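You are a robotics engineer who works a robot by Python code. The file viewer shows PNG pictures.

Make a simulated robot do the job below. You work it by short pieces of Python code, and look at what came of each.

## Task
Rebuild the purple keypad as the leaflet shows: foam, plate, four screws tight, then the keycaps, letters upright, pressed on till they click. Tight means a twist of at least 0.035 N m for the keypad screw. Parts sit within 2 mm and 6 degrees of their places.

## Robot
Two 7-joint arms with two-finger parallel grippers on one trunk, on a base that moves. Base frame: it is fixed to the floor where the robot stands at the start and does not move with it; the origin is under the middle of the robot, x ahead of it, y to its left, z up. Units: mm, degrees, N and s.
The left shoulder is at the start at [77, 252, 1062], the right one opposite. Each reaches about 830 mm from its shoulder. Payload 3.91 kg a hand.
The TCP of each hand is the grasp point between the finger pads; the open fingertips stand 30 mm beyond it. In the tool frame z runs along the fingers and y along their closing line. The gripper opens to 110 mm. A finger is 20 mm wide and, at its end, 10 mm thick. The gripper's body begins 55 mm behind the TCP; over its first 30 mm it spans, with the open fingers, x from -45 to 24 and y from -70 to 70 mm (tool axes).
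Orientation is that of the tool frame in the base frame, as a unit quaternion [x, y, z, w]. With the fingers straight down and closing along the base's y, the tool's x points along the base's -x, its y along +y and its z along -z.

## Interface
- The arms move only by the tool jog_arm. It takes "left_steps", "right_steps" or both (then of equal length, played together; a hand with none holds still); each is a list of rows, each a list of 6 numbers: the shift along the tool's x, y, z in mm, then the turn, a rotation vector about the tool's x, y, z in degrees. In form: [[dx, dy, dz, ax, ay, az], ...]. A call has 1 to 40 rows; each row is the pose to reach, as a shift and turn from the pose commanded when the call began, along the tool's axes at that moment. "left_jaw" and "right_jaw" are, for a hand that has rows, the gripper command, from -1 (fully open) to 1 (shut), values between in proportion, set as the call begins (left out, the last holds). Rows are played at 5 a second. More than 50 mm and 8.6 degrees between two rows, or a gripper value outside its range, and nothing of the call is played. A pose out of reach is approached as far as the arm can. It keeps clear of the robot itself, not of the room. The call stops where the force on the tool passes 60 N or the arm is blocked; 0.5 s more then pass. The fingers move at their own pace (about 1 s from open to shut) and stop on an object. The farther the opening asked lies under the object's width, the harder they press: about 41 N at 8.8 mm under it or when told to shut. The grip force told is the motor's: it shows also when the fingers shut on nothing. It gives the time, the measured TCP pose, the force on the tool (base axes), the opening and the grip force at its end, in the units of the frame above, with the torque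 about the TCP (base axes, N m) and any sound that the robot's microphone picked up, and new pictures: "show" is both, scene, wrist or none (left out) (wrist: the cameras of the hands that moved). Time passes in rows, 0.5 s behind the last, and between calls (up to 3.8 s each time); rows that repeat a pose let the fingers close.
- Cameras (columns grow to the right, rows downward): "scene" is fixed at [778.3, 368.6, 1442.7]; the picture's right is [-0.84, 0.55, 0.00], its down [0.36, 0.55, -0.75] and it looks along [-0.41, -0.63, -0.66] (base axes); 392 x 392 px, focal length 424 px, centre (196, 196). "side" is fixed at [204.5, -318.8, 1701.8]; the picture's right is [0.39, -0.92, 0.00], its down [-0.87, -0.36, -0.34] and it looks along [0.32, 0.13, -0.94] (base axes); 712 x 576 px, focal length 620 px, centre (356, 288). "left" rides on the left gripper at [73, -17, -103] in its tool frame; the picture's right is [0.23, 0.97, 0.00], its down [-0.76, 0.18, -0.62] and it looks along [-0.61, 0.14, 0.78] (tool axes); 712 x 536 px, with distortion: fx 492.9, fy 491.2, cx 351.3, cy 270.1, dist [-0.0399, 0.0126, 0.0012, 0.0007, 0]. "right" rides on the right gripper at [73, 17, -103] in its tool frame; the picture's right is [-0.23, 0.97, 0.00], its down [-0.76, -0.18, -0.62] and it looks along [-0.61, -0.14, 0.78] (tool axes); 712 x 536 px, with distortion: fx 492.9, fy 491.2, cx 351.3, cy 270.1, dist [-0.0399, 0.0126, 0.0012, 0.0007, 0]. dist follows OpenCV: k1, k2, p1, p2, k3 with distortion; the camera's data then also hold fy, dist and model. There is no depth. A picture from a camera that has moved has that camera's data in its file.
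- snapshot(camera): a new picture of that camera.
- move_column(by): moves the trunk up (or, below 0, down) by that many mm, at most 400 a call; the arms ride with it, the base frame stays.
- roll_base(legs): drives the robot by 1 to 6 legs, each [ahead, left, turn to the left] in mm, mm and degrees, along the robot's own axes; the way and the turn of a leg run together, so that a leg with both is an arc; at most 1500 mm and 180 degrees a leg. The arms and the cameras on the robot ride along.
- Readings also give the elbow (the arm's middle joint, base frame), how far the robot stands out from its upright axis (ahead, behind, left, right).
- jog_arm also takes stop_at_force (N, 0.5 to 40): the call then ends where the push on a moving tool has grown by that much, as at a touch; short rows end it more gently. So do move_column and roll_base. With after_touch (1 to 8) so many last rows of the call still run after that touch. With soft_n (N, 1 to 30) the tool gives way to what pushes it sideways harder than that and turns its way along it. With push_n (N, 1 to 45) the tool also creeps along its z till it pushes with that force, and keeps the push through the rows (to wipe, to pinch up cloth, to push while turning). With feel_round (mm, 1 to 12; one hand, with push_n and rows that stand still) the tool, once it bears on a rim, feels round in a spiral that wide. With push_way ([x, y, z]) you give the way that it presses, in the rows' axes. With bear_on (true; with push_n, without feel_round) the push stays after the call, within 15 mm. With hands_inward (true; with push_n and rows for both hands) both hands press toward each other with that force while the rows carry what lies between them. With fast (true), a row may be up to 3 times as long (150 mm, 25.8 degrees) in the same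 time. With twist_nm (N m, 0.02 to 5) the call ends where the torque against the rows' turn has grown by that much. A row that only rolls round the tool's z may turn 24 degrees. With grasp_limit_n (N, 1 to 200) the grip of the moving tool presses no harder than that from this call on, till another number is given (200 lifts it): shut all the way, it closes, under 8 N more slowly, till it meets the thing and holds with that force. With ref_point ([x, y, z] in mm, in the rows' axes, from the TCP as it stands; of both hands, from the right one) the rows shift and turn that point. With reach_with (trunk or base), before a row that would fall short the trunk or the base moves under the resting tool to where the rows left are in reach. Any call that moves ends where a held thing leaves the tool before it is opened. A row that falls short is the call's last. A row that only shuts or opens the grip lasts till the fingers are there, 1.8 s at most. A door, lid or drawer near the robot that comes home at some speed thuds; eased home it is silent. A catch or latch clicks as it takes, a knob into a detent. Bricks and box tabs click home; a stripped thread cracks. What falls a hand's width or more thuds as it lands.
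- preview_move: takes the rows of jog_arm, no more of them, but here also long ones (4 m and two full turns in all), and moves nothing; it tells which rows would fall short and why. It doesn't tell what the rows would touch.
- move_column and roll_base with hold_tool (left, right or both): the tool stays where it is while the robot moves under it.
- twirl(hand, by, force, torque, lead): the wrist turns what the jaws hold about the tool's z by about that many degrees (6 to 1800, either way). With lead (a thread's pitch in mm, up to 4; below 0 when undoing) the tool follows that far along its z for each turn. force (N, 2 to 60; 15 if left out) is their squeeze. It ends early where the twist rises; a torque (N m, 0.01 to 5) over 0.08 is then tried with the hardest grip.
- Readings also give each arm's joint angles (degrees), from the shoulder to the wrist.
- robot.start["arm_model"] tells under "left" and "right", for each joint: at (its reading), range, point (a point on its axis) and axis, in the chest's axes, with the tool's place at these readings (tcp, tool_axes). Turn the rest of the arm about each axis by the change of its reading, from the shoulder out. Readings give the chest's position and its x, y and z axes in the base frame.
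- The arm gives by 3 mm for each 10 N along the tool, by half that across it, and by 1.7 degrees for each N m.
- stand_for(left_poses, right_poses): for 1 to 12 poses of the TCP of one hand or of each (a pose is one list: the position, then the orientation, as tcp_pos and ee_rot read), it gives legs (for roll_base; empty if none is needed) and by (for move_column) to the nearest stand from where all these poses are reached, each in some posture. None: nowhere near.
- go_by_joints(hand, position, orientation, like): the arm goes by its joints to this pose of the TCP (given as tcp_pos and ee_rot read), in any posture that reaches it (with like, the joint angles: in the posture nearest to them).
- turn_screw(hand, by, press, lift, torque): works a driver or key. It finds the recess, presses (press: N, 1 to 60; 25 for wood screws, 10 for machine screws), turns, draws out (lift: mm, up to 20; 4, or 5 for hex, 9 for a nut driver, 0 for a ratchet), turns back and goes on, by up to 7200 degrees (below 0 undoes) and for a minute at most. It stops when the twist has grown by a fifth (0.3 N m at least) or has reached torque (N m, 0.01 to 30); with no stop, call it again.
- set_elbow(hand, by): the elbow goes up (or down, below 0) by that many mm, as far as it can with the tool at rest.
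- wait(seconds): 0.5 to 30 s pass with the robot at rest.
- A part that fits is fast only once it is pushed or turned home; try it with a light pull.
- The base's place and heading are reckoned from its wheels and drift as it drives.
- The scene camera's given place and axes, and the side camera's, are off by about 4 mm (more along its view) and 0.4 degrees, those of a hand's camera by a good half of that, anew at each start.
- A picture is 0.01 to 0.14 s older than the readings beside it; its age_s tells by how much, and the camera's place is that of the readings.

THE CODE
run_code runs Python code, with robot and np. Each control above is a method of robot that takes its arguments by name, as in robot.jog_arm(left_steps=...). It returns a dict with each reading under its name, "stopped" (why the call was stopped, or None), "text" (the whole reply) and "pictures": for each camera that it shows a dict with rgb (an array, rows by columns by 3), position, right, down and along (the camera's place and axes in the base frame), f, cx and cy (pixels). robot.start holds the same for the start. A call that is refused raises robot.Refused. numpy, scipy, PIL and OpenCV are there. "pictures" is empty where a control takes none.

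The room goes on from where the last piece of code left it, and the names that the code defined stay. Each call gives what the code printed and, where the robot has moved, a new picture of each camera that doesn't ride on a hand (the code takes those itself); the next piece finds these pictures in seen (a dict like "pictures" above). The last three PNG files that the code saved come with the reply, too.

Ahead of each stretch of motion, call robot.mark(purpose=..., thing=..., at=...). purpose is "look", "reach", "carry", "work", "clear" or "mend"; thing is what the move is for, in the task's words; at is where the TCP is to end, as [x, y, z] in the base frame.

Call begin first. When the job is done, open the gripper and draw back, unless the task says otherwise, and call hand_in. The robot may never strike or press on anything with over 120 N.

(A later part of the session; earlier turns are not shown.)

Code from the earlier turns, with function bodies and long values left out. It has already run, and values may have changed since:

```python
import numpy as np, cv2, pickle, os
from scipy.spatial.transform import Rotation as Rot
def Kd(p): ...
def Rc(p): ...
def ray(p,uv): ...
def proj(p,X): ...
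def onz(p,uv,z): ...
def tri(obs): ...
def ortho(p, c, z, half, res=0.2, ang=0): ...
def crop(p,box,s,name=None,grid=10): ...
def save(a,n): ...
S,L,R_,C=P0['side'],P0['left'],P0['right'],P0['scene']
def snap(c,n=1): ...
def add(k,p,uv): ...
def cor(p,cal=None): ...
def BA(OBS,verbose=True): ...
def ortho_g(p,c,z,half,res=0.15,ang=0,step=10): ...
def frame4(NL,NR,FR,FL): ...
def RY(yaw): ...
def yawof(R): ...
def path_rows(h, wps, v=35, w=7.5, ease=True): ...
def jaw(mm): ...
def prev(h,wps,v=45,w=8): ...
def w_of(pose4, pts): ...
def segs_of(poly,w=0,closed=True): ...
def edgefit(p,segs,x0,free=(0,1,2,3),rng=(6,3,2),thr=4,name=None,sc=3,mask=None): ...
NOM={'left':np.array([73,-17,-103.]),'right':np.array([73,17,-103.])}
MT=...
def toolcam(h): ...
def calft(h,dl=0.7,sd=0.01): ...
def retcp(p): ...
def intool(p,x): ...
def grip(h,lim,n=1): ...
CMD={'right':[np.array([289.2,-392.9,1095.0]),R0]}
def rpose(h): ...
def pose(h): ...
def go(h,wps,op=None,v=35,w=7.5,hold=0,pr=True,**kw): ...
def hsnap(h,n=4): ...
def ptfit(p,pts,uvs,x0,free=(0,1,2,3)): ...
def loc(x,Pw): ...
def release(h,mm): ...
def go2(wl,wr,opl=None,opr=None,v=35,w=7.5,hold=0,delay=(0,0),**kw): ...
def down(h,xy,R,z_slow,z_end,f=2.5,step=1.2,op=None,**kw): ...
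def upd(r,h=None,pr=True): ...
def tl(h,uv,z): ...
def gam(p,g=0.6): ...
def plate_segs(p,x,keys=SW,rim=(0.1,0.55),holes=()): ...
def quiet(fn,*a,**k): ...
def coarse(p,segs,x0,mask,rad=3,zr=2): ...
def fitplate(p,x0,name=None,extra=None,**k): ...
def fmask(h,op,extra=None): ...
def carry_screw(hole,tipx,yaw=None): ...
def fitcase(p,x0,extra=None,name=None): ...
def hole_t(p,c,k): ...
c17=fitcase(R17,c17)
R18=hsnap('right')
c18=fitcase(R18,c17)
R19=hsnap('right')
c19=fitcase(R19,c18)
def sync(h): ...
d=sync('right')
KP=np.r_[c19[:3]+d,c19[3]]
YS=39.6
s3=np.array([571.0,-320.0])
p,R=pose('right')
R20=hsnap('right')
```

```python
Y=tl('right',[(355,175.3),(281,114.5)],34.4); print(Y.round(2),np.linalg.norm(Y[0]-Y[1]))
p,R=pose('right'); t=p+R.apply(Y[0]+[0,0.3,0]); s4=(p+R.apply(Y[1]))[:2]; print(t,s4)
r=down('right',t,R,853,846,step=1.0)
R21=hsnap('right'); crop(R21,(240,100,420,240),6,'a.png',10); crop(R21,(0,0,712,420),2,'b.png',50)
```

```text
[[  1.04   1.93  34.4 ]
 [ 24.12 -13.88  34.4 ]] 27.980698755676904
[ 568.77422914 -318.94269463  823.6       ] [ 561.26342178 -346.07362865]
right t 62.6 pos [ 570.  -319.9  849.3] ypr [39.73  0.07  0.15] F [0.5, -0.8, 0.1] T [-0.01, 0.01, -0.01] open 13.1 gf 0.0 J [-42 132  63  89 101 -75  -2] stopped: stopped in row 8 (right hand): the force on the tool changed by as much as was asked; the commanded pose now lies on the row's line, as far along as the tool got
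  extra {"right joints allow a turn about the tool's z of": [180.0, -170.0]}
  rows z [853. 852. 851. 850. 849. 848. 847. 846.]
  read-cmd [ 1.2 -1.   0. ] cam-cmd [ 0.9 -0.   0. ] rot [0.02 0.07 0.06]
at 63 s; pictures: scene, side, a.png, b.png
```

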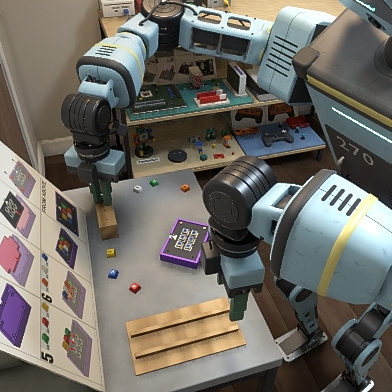

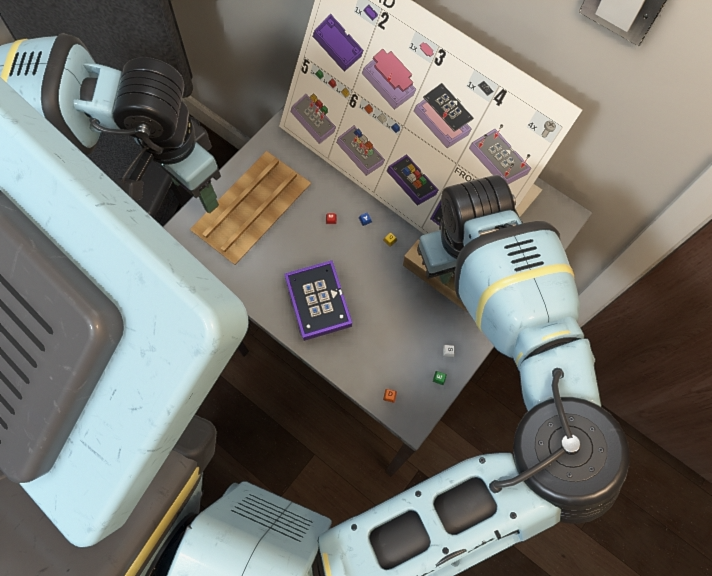

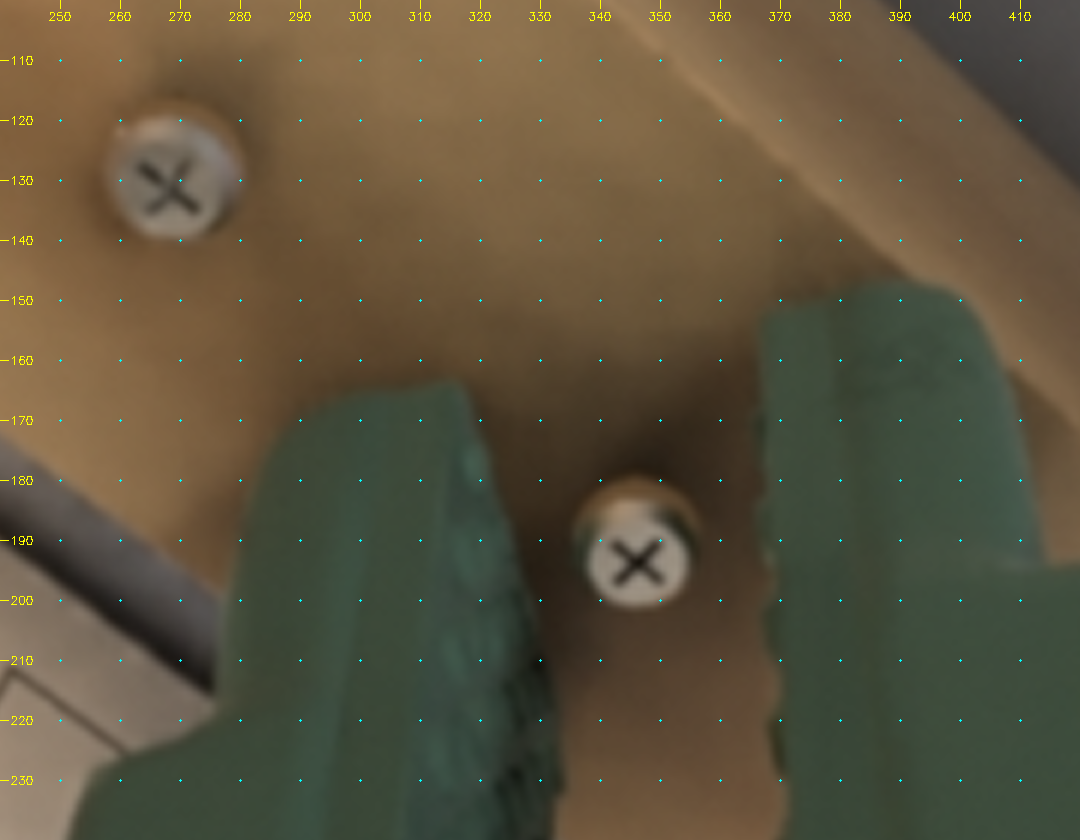

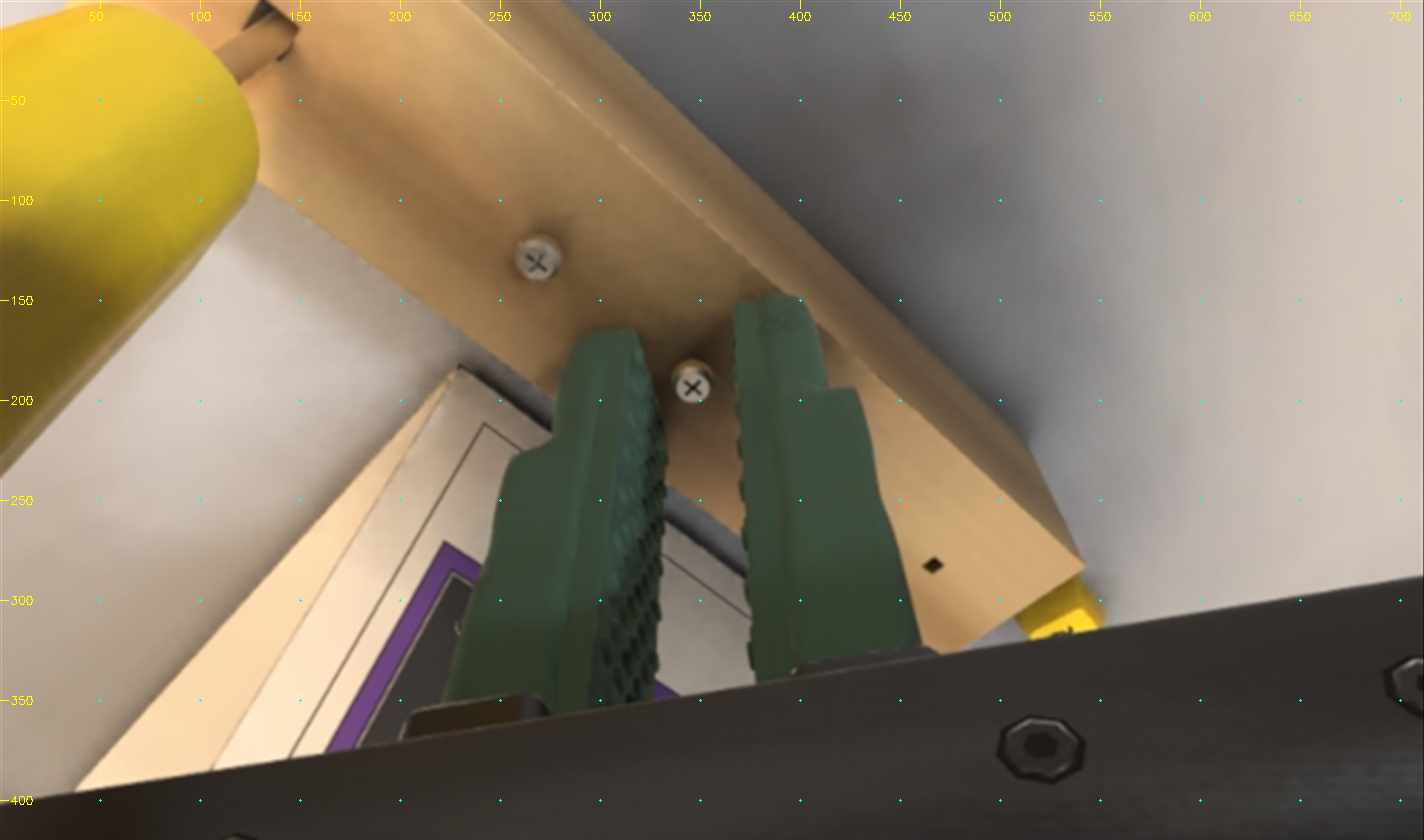

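```python
R22=carry_screw('NL',0.2)
crop(gam(R22),(240,0,620,280),3.5,'a.png',20); crop(gam(R22),(300,130,390,220),10,'b.png')
c22=fitcase(R22,KP+[0,0,1,0],name='c.png'); print(hole_t(R22,c22,'NL'))
```

```text
right t 63.4 pos [ 570.1 -320.1  849.4] ypr [39.73  0.07  0.15] F [0.2, -0.3, 0.5] T [-0.02, 0.03, 0.0] open 5.4 gf 6.5 J [-42 132  63  89 101 -75  -2] stopped: None
  extra {'left_mean force': [0.07, 0.3, -0.04], 'right_mean force': [0.11, -0.43, 0.33], "right joints allow a turn about the tool's z of": [180.0, -170.0]}
right t 67.2 pos [ 513.2 -137.7  844.1] ypr [39.73  0.07  0.15] F [0.9, 0.2, -0.3] T [-0.01, -0.02, 0.04] open 5.4 gf 6.7 J [-57 147  84 101  89 -85  28] stopped: None
  extra {'left_mean force': [0.24, -0.25, 0.04], 'right_mean force': [0.17, 0.08, 0.09], "right joints allow a turn about the tool's z of": [140.0, -200.0]}
  read-cmd [ 1.3 -0.8  1.1] cam-cmd [0.5 0.  0.8] rot [ 0.11  0.04 -0.  ]
fit [ 463.35 -142.48  796.41  -50.52] n 201 mad 0.25 
[ 1.    0.54 46.59]
at 67 s; pictures: scene, side, a.png, b.png, c.png
```

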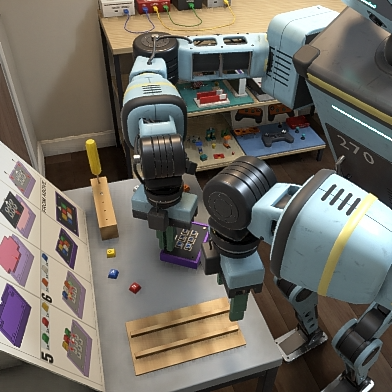

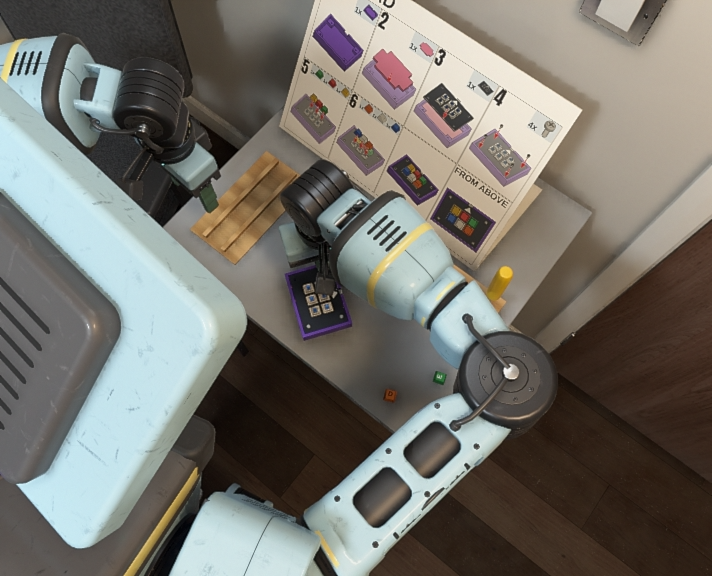

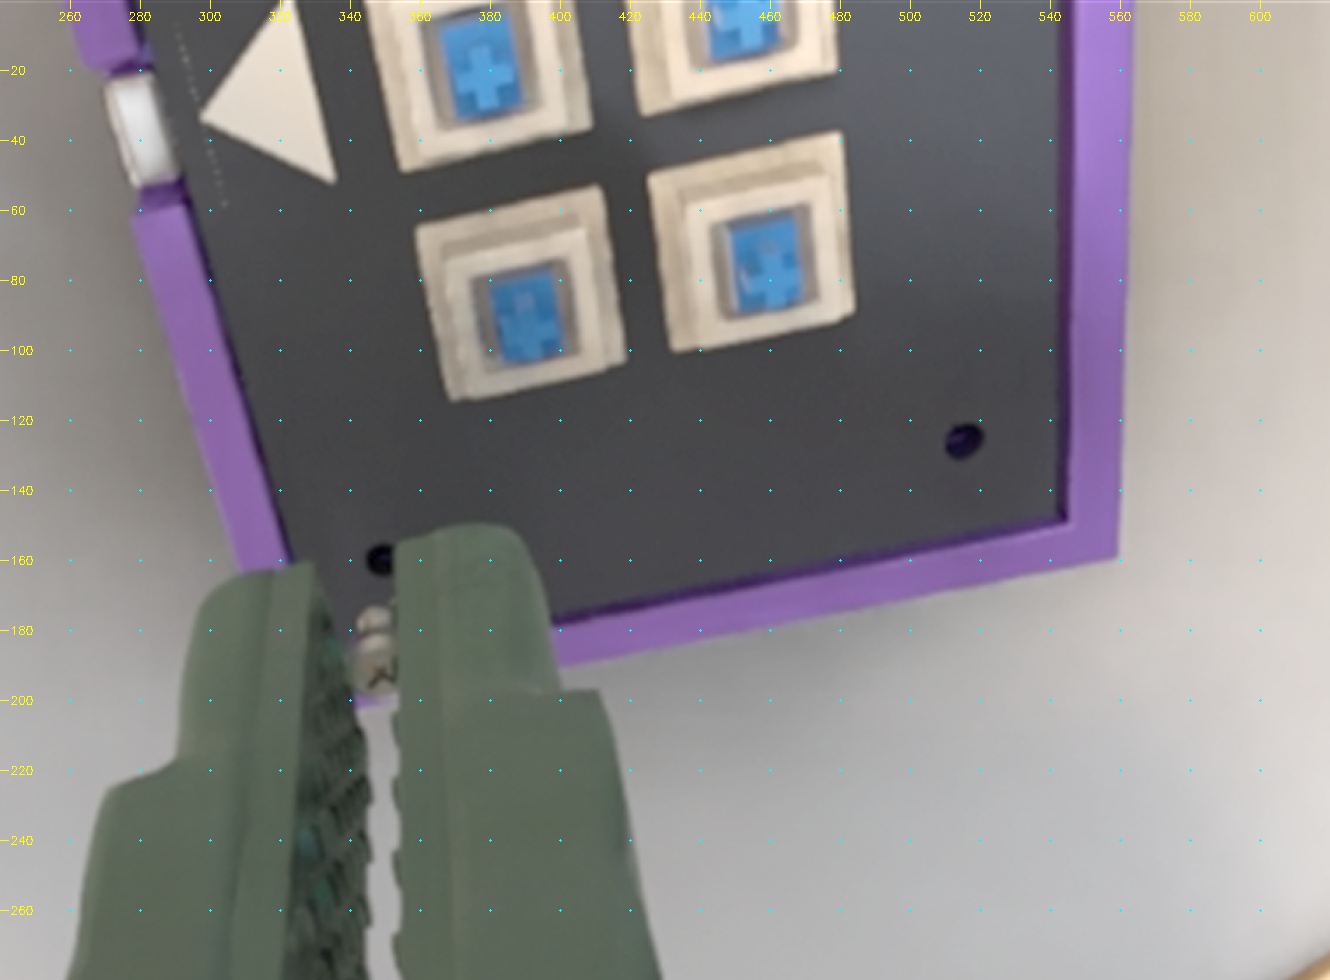

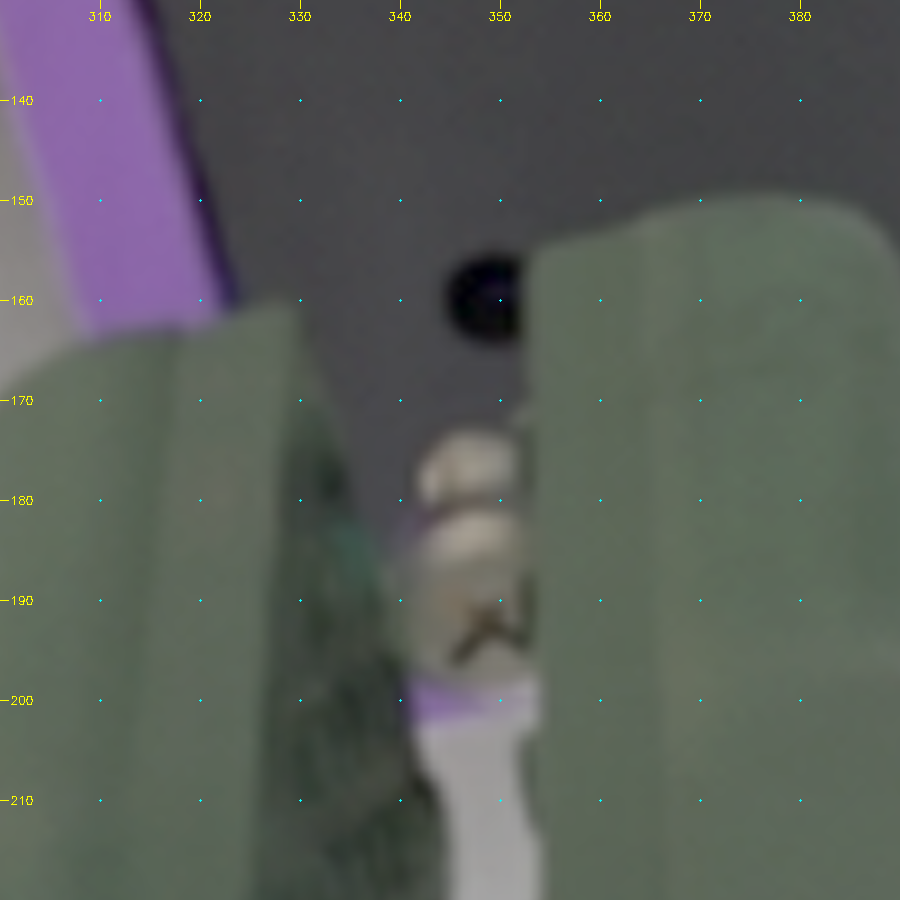

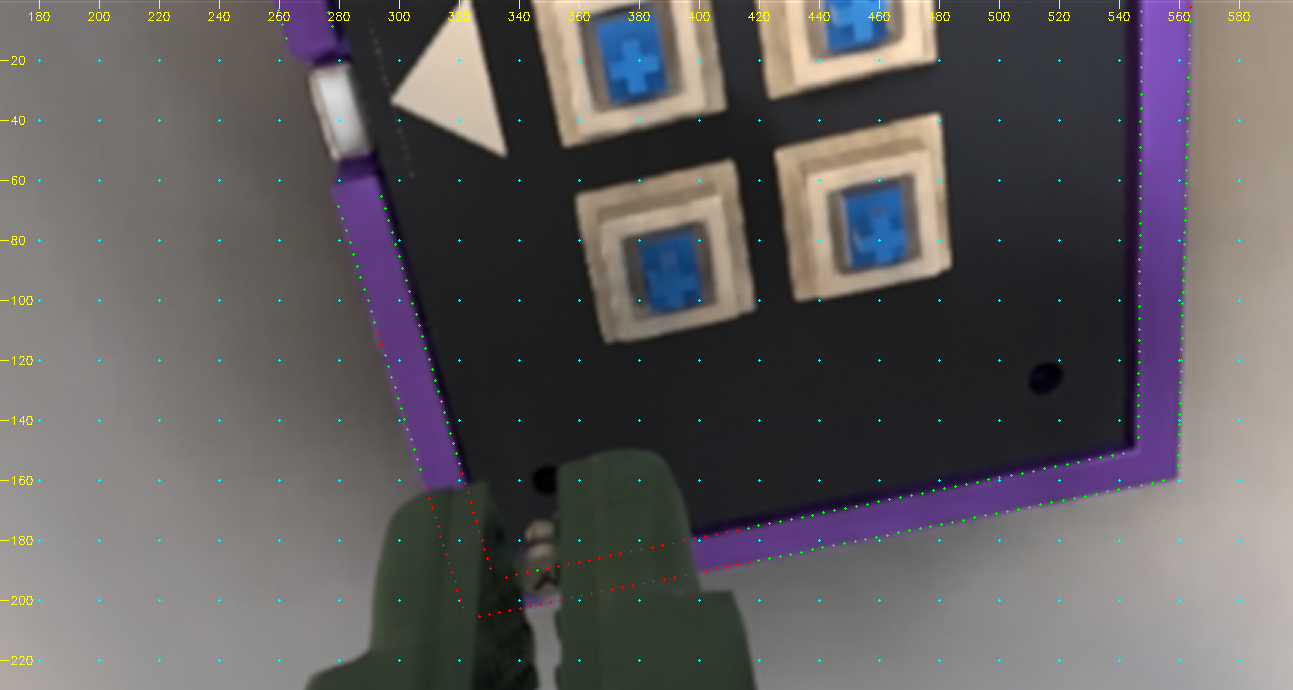

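```python
h_=hole_t(R22,c22,'NL'); tip=tl('right',(346.8,177.5),35.8); ph=tl('right',(349.4,160),h_[2]); print(h_,'tip',tip.round(2),'plate hole',ph.round(2)); dph=ph-h_
p,R=pose('right'); d=ph-tip; d[2]=h_[2]-37.3
r=go('right',[(p+R.apply(d*[1,1,0.6]),R),(p+R.apply(d),R)],v=4,hold=1)
R23=hsnap('right'); c23=fitcase(R23,c22); print(hole_t(R23,c23,'NL')+dph); crop(gam(R23),(300,130,390,220),10,'b.png')
```

```text
[ 1.    0.54 46.59] tip [ 0.17 -0.82 35.8 ] plate hole [ 0.58  0.06 46.59]
right t 68.4 pos [ 512.7 -136.1  834.6] ypr [39.73  0.15 -0.07] F [0.1, -0.2, 0.6] T [-0.01, -0.02, 0.0] open 5.4 gf 7.2 J [-59 147  85 102  88 -85  28] stopped: None
  extra {"right joints allow a turn about the tool's z of": [140.0, -200.0]}
  read-cmd [1.7 0.4 0.9] cam-cmd [-0.1 -0.3 -0.8] rot [0.03 0.01 0.07]
fit [ 464.41 -142.24  797.09  -50.6 ] n 203 mad 0.25 
[-0.76731709 -1.36541963 36.62      ]
at 68 s; pictures: scene, side, b.png
```

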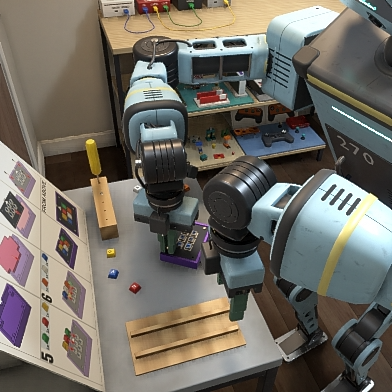

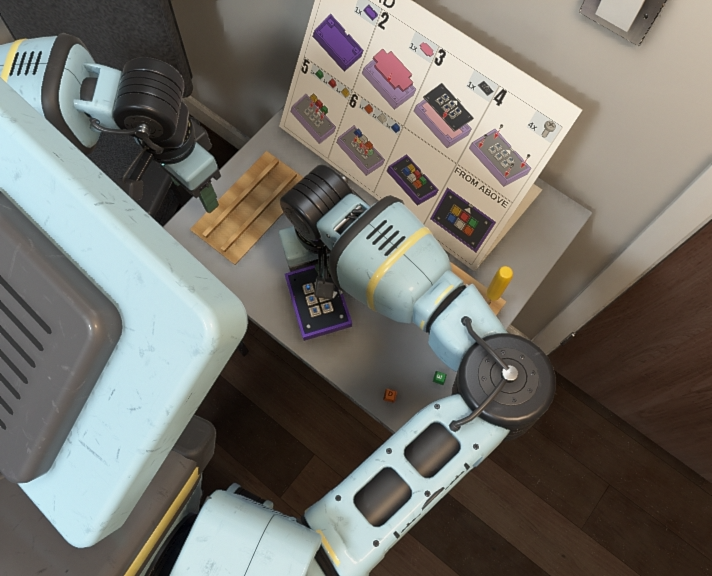

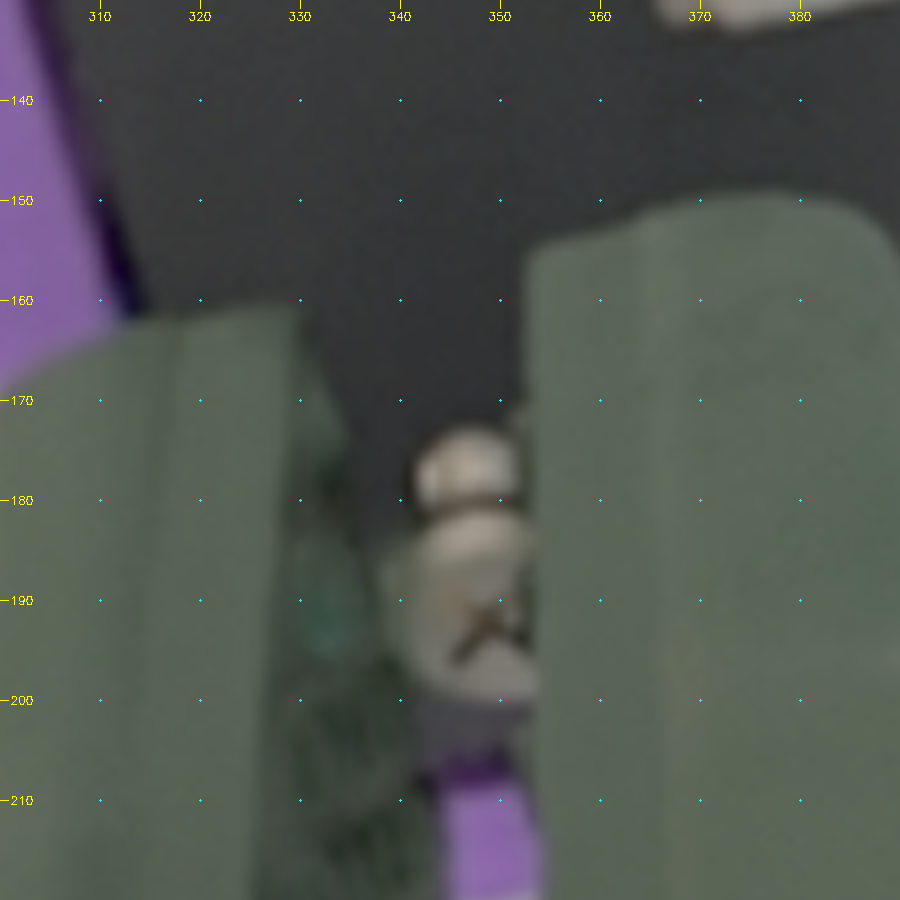

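```python
p,R=pose('right')
r=go('right',[(p+R.apply([-0.8,-0.3,0.1]),R)],hold=1)
R24=hsnap('right'); c24=fitcase(R24,c23); print(hole_t(R24,c24,'NL')+dph); crop(gam(R24),(300,130,390,220),10,'b.png')
```

```text
right t 69.0 pos [ 513.6 -136.4  834.4] ypr [39.73  0.07  0.15] F [0.2, 0.1, -0.2] T [-0.02, 0.02, 0.01] open 5.4 gf 5.9 J [-60 147  86 101  87 -86  28] stopped: None
  extra {"right joints allow a turn about the tool's z of": [140.0, -200.0]}
  read-cmd [ 1.8 -0.2  0.8] cam-cmd [-0.9  0.2 -0.3] rot [0.03 0.09 0.09]
fit [ 464.75 -143.08  797.07  -50.57] n 200 mad 0.25 
[ 0.29268291 -1.91541963 36.54      ]
at 69 s; pictures: scene, side, b.png
```

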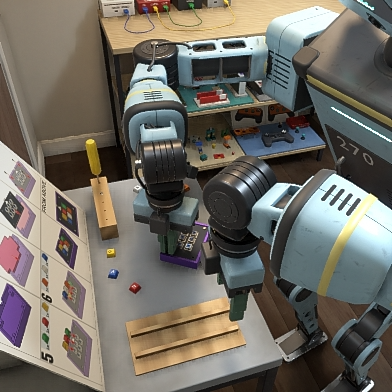

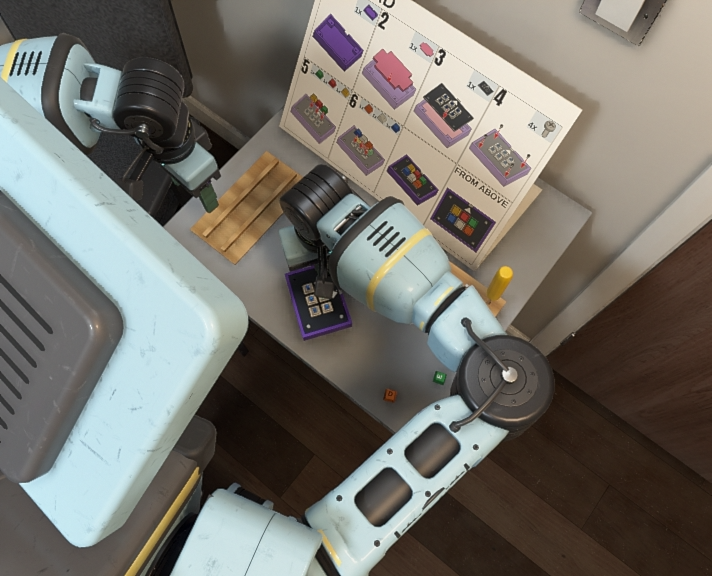

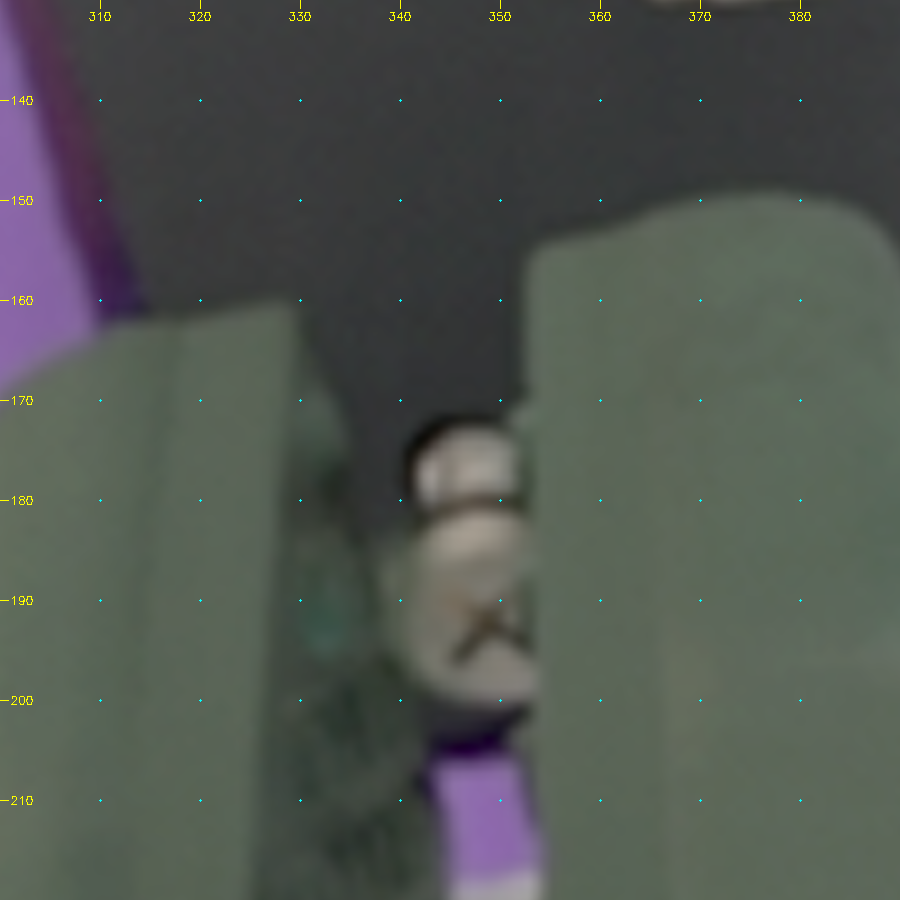

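```python
p,R=pose('right')
r=go('right',[(p+R.apply([0.3,-0.3,2.5]),R)],v=1.0,hold=1,stop_at_force=2.5)
R25=hsnap('right'); c25=fitcase(R25,c24); print(hole_t(R25,c25,'NL')); crop(gam(R25),(300,130,390,220),10,'b.png')
```

```text
right t 70.1 pos [ 512.6 -136.6  831.3] ypr [39.73  0.07  0.15] F [0.0, 0.7, -0.4] T [0.0, 0.0, 0.02] open 5.4 gf 6.6 J [-59 147  85 101  88 -84  28] stopped: None
  extra {"right joints allow a turn about the tool's z of": [140.0, -200.0]}
  read-cmd [0.8 0.  0.2] cam-cmd [-0.5 -0.1 -2. ] rot [-0.02  0.07  0.16]
fit [ 464.76 -142.82  797.06  -50.66] n 200 mad 0.25 
[ 0.29 -1.01 34.05]
at 70 s; pictures: scene, side, b.png
```

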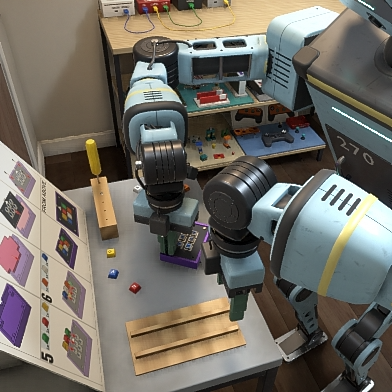

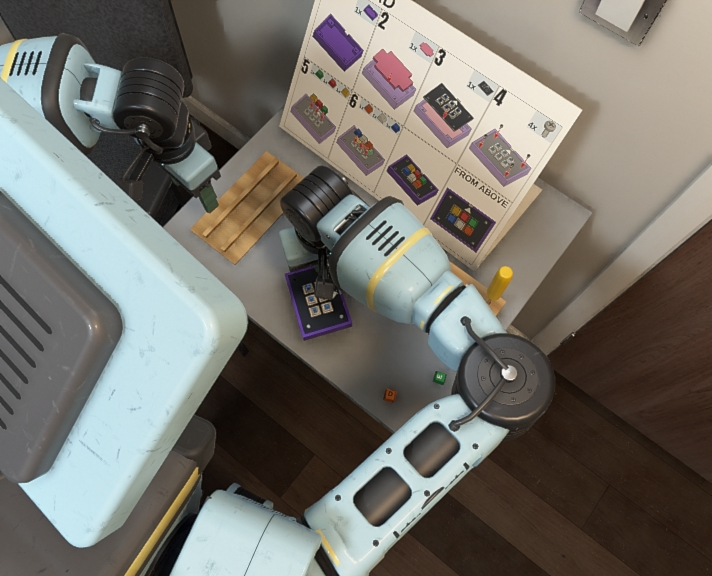

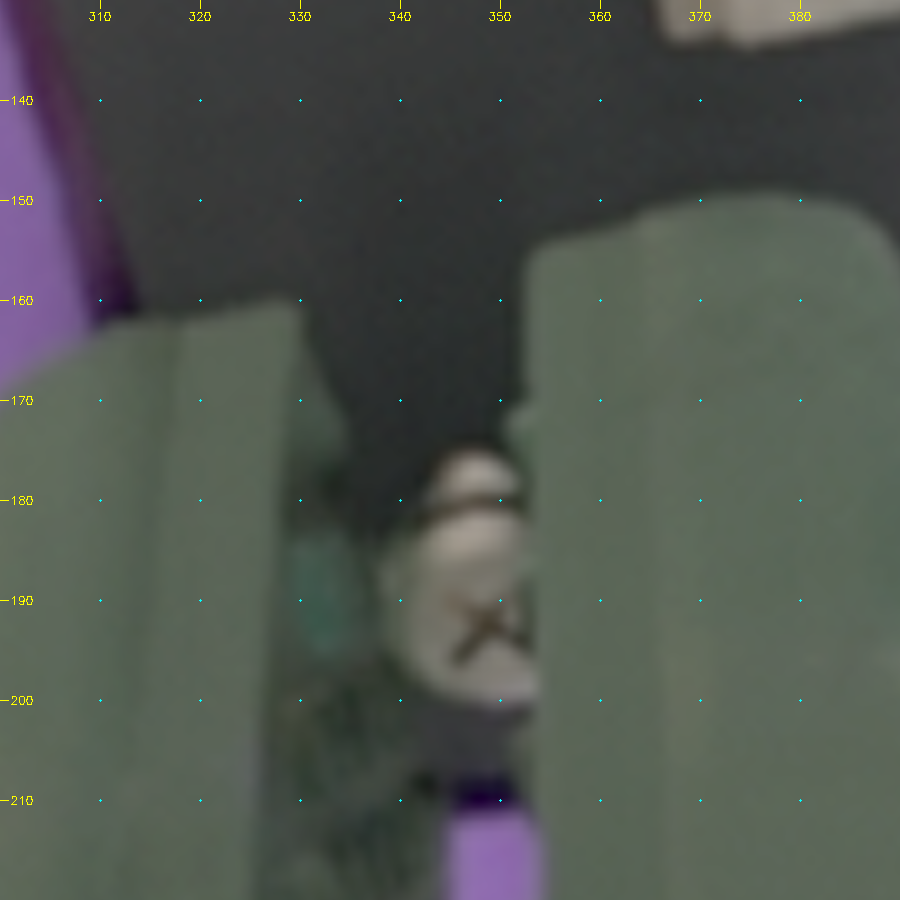

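```python
robot.mark(purpose='clear',thing='screw',at=[512,-136.6,852])
r=release('right',13)
R26=hsnap('right'); c26=fitcase(R26,c25); print(hole_t(R26,c26,'NL')); crop(gam(R26),(280,80,600,240),4.5,'b.png')
for hh in (0,4.5,6.5): print(hh,proj(cor(R26),w_of(c26,[[-40,26,hh],[-40,-26,hh]])).round(1).tolist())
```

```text
right t 70.7 pos [ 512.6 -136.6  831.2] ypr [39.73  0.07  0.15] F [0.2, -0.1, 0.2] T [0.04, 0.03, 0.02] open 13.5 gf 0.1 J [-59 147  85 101  88 -84  28] stopped: None
  extra {'left_mean force': [0.05, -0.11, 0.04], 'right_mean force': [-0.2, -0.16, 0.01], "right joints allow a turn about the tool's z of": [140.0, -200.0]}
  read-cmd [0.8 0.  0.1] cam-cmd [-0.5 -0.1 -2. ] rot [-0.03  0.07  0.15]
fit [ 464.59 -142.68  797.33  -50.59] n 202 mad 0.25 
[ 0.3  -0.74 33.78]
0 [[346.9, 180.2], [522.7, 144.7]]
4.5 [[346.8, 187.5], [527.1, 151.4]]
6.5 [[346.8, 190.8], [529.1, 154.5]]
at 71 s; pictures: scene, side, b.png
```

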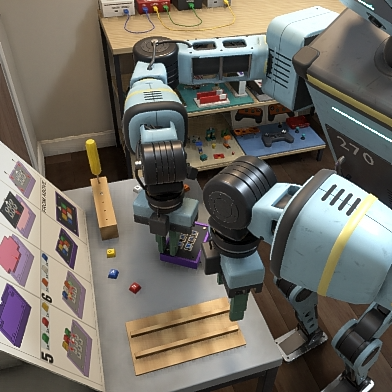

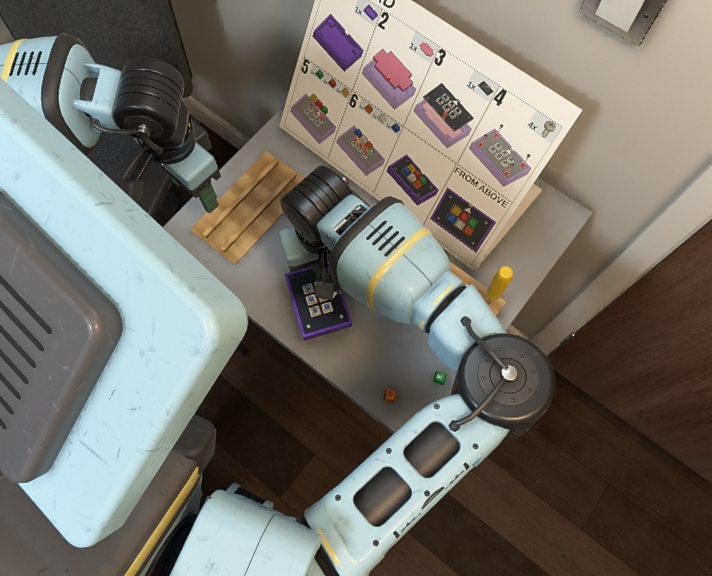

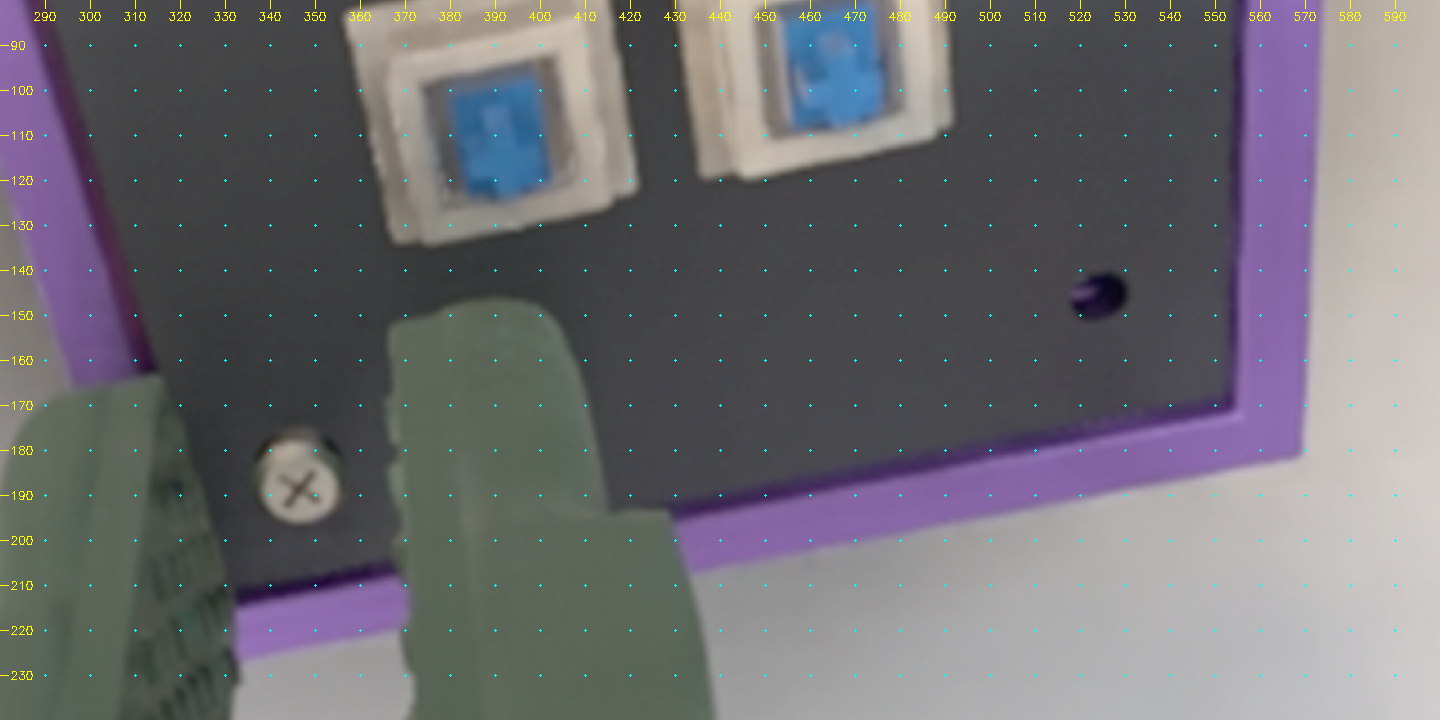

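```python
C4=snap('scene',6); b=(185,190,285,330); o=crop(gam(C4,.7),b,8,None,0)
p,R=pose('left')
def draw(o,p,Pw,b,s,col=(255,0,0),closed=True):
    u=(proj(cor(p),np.array(Pw))-b[:2])*s; cv2.polylines(o,[u.round().astype(np.int32)],closed,col,1)
dl=np.array([-1.2,0,1.8])
for z,col in ((-55,(255,0,0)),(-85,(0,255,0))): draw(o,C4,p+dl+R.apply([(24,60,z),(-24,60,z),(-24,-60,z),(24,-60,z)]),b,8,col)
th=np.linspace(0,2*np.pi,40)
draw(o,C4,p+dl+R.apply(np.c_[35*np.cos(th),35*np.sin(th),-100+0*th]),b,8,(255,255,0))
save(o,'a.png')
b=(195,0,300,160); o=crop(gam(C,.7),b,7,None,0); p,R=L['tcp'],L['Rt']
for z,col in ((-55,(255,0,0)),(-85,(0,255,0))): draw(o,C,p+dl+R.apply([(24,60,z),(-24,60,z),(-24,-60,z),(24,-60,z)]),b,7,col)
draw(o,C,p+dl+R.apply(np.c_[35*np.cos(th),35*np.sin(th),-100+0*th]),b,7,(255,255,0))
save(o,'b.png')
S4=snap('side',6); b=(90,50,230,220); o=crop(gam(S4,.7),b,6,None,0); p,R=pose('left')
for z,col in ((-55,(255,0,0)),(-85,(0,255,0))): draw(o,S4,p+dl+R.apply([(24,60,z),(-24,60,z),(-24,-60,z),(24,-60,z)]),b,6,col)
draw(o,S4,p+dl+R.apply(np.c_[35*np.cos(th),35*np.sin(th),-100+0*th]),b,6,(255,255,0))
draw(o,S4,p+dl+R.apply(np.c_[45+10*np.cos(th),10*np.sin(th),-87+0*th]),b,6,(0,255,255))
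save(o,'c.png')
```

```text
at 71 s; pictures: a.png, b.png, c.png
```

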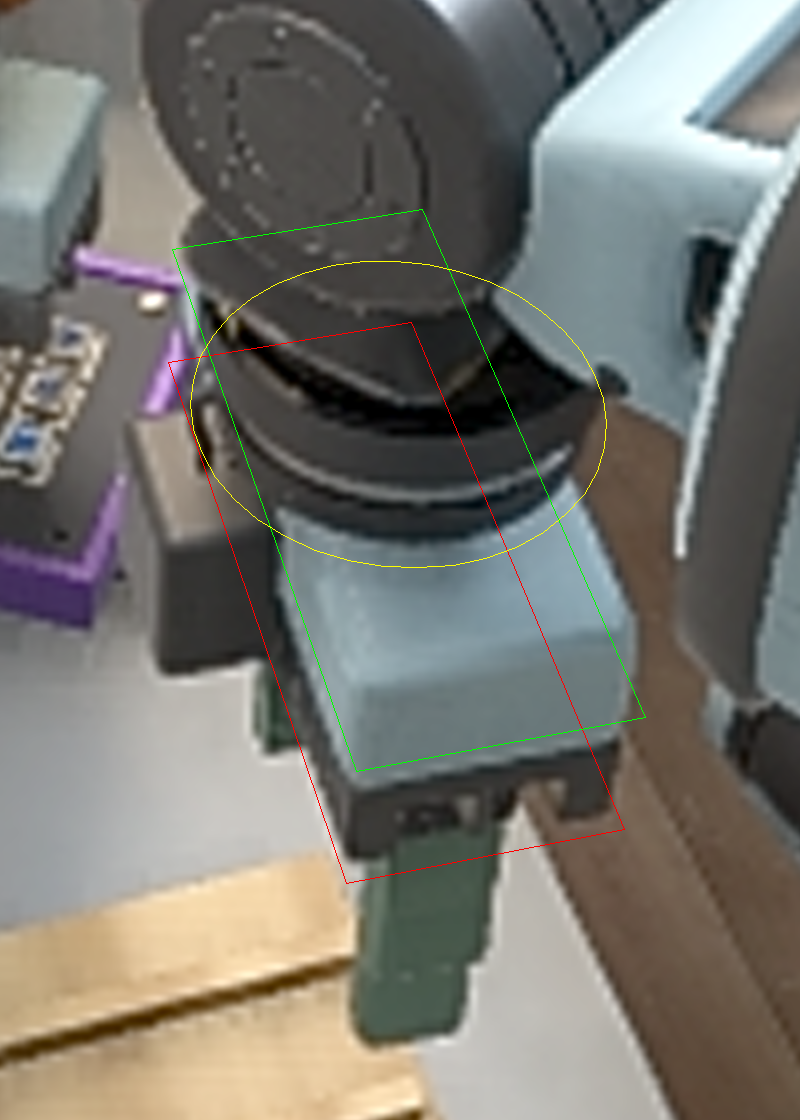

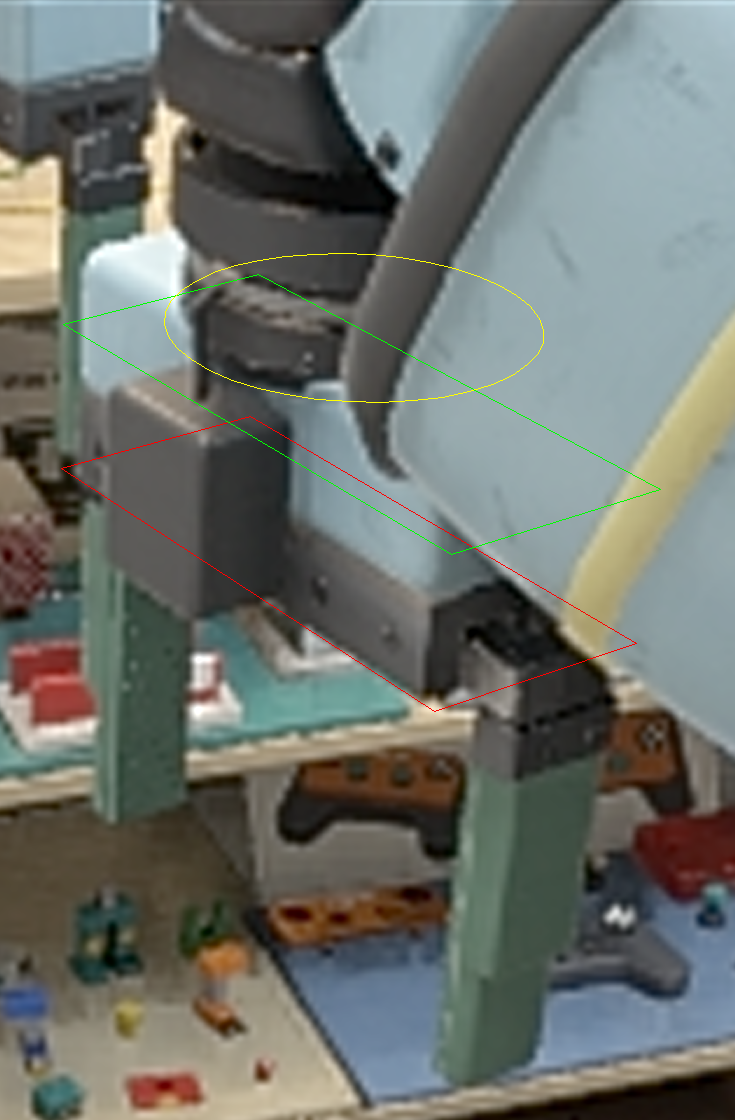

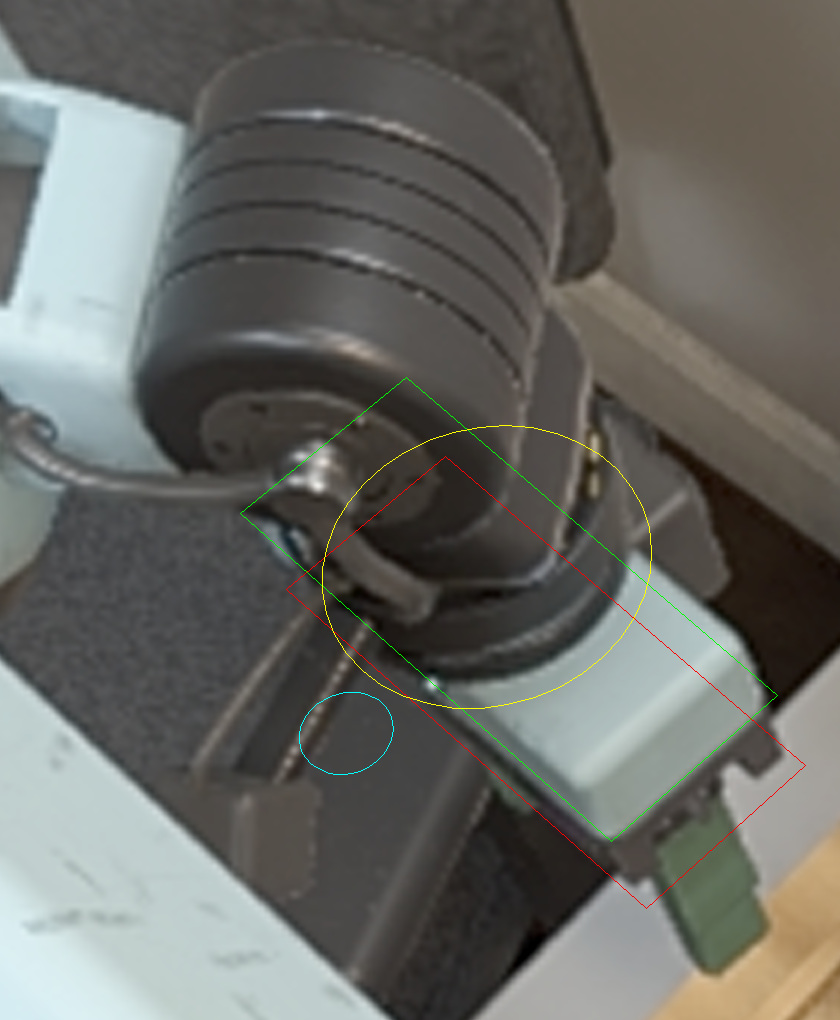

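```python
KP=np.r_[c26[:3],-50.5]; YS=39.5
t4=np.array([563.0,-343.0])
robot.mark(purpose='reach',thing='screw',at=[563,-343,850])
p,R=pose('right')
r=go('right',[(p+[0,0,22],R),(p+[6,-22,50],43),((t4[0]-3,t4[1]+25,882),73.8),((t4[0],t4[1]+3,878),73.8),((*t4,870),73.8),((*t4,858),73.8)],v=26,hold=1)
R27=hsnap('right'); crop(R27,(100,0,660,420),2.5,'a.png',20); print(proj(cor(R27),[562,-347,823.5]))
```

```text
right t 73.5 pos [ 562.5 -343.3  857.5] ypr [73.74  0.14 -0.18] F [0.5, 0.2, -1.3] T [0.0, 0.0, -0.03] open 13.5 gf 0.0 J [-50 127  77  91  94 -83 -37] stopped: None
  extra {"right joints allow a turn about the tool's z of": [210.0, -130.0]}
  read-cmd [-0.5 -0.3 -0.5] cam-cmd [-1.4 -1.  -0.1] rot [-0.14 -0.1  -0.14]
[345.85503834 167.54380215]
at 74 s; pictures: scene, side, a.png
```

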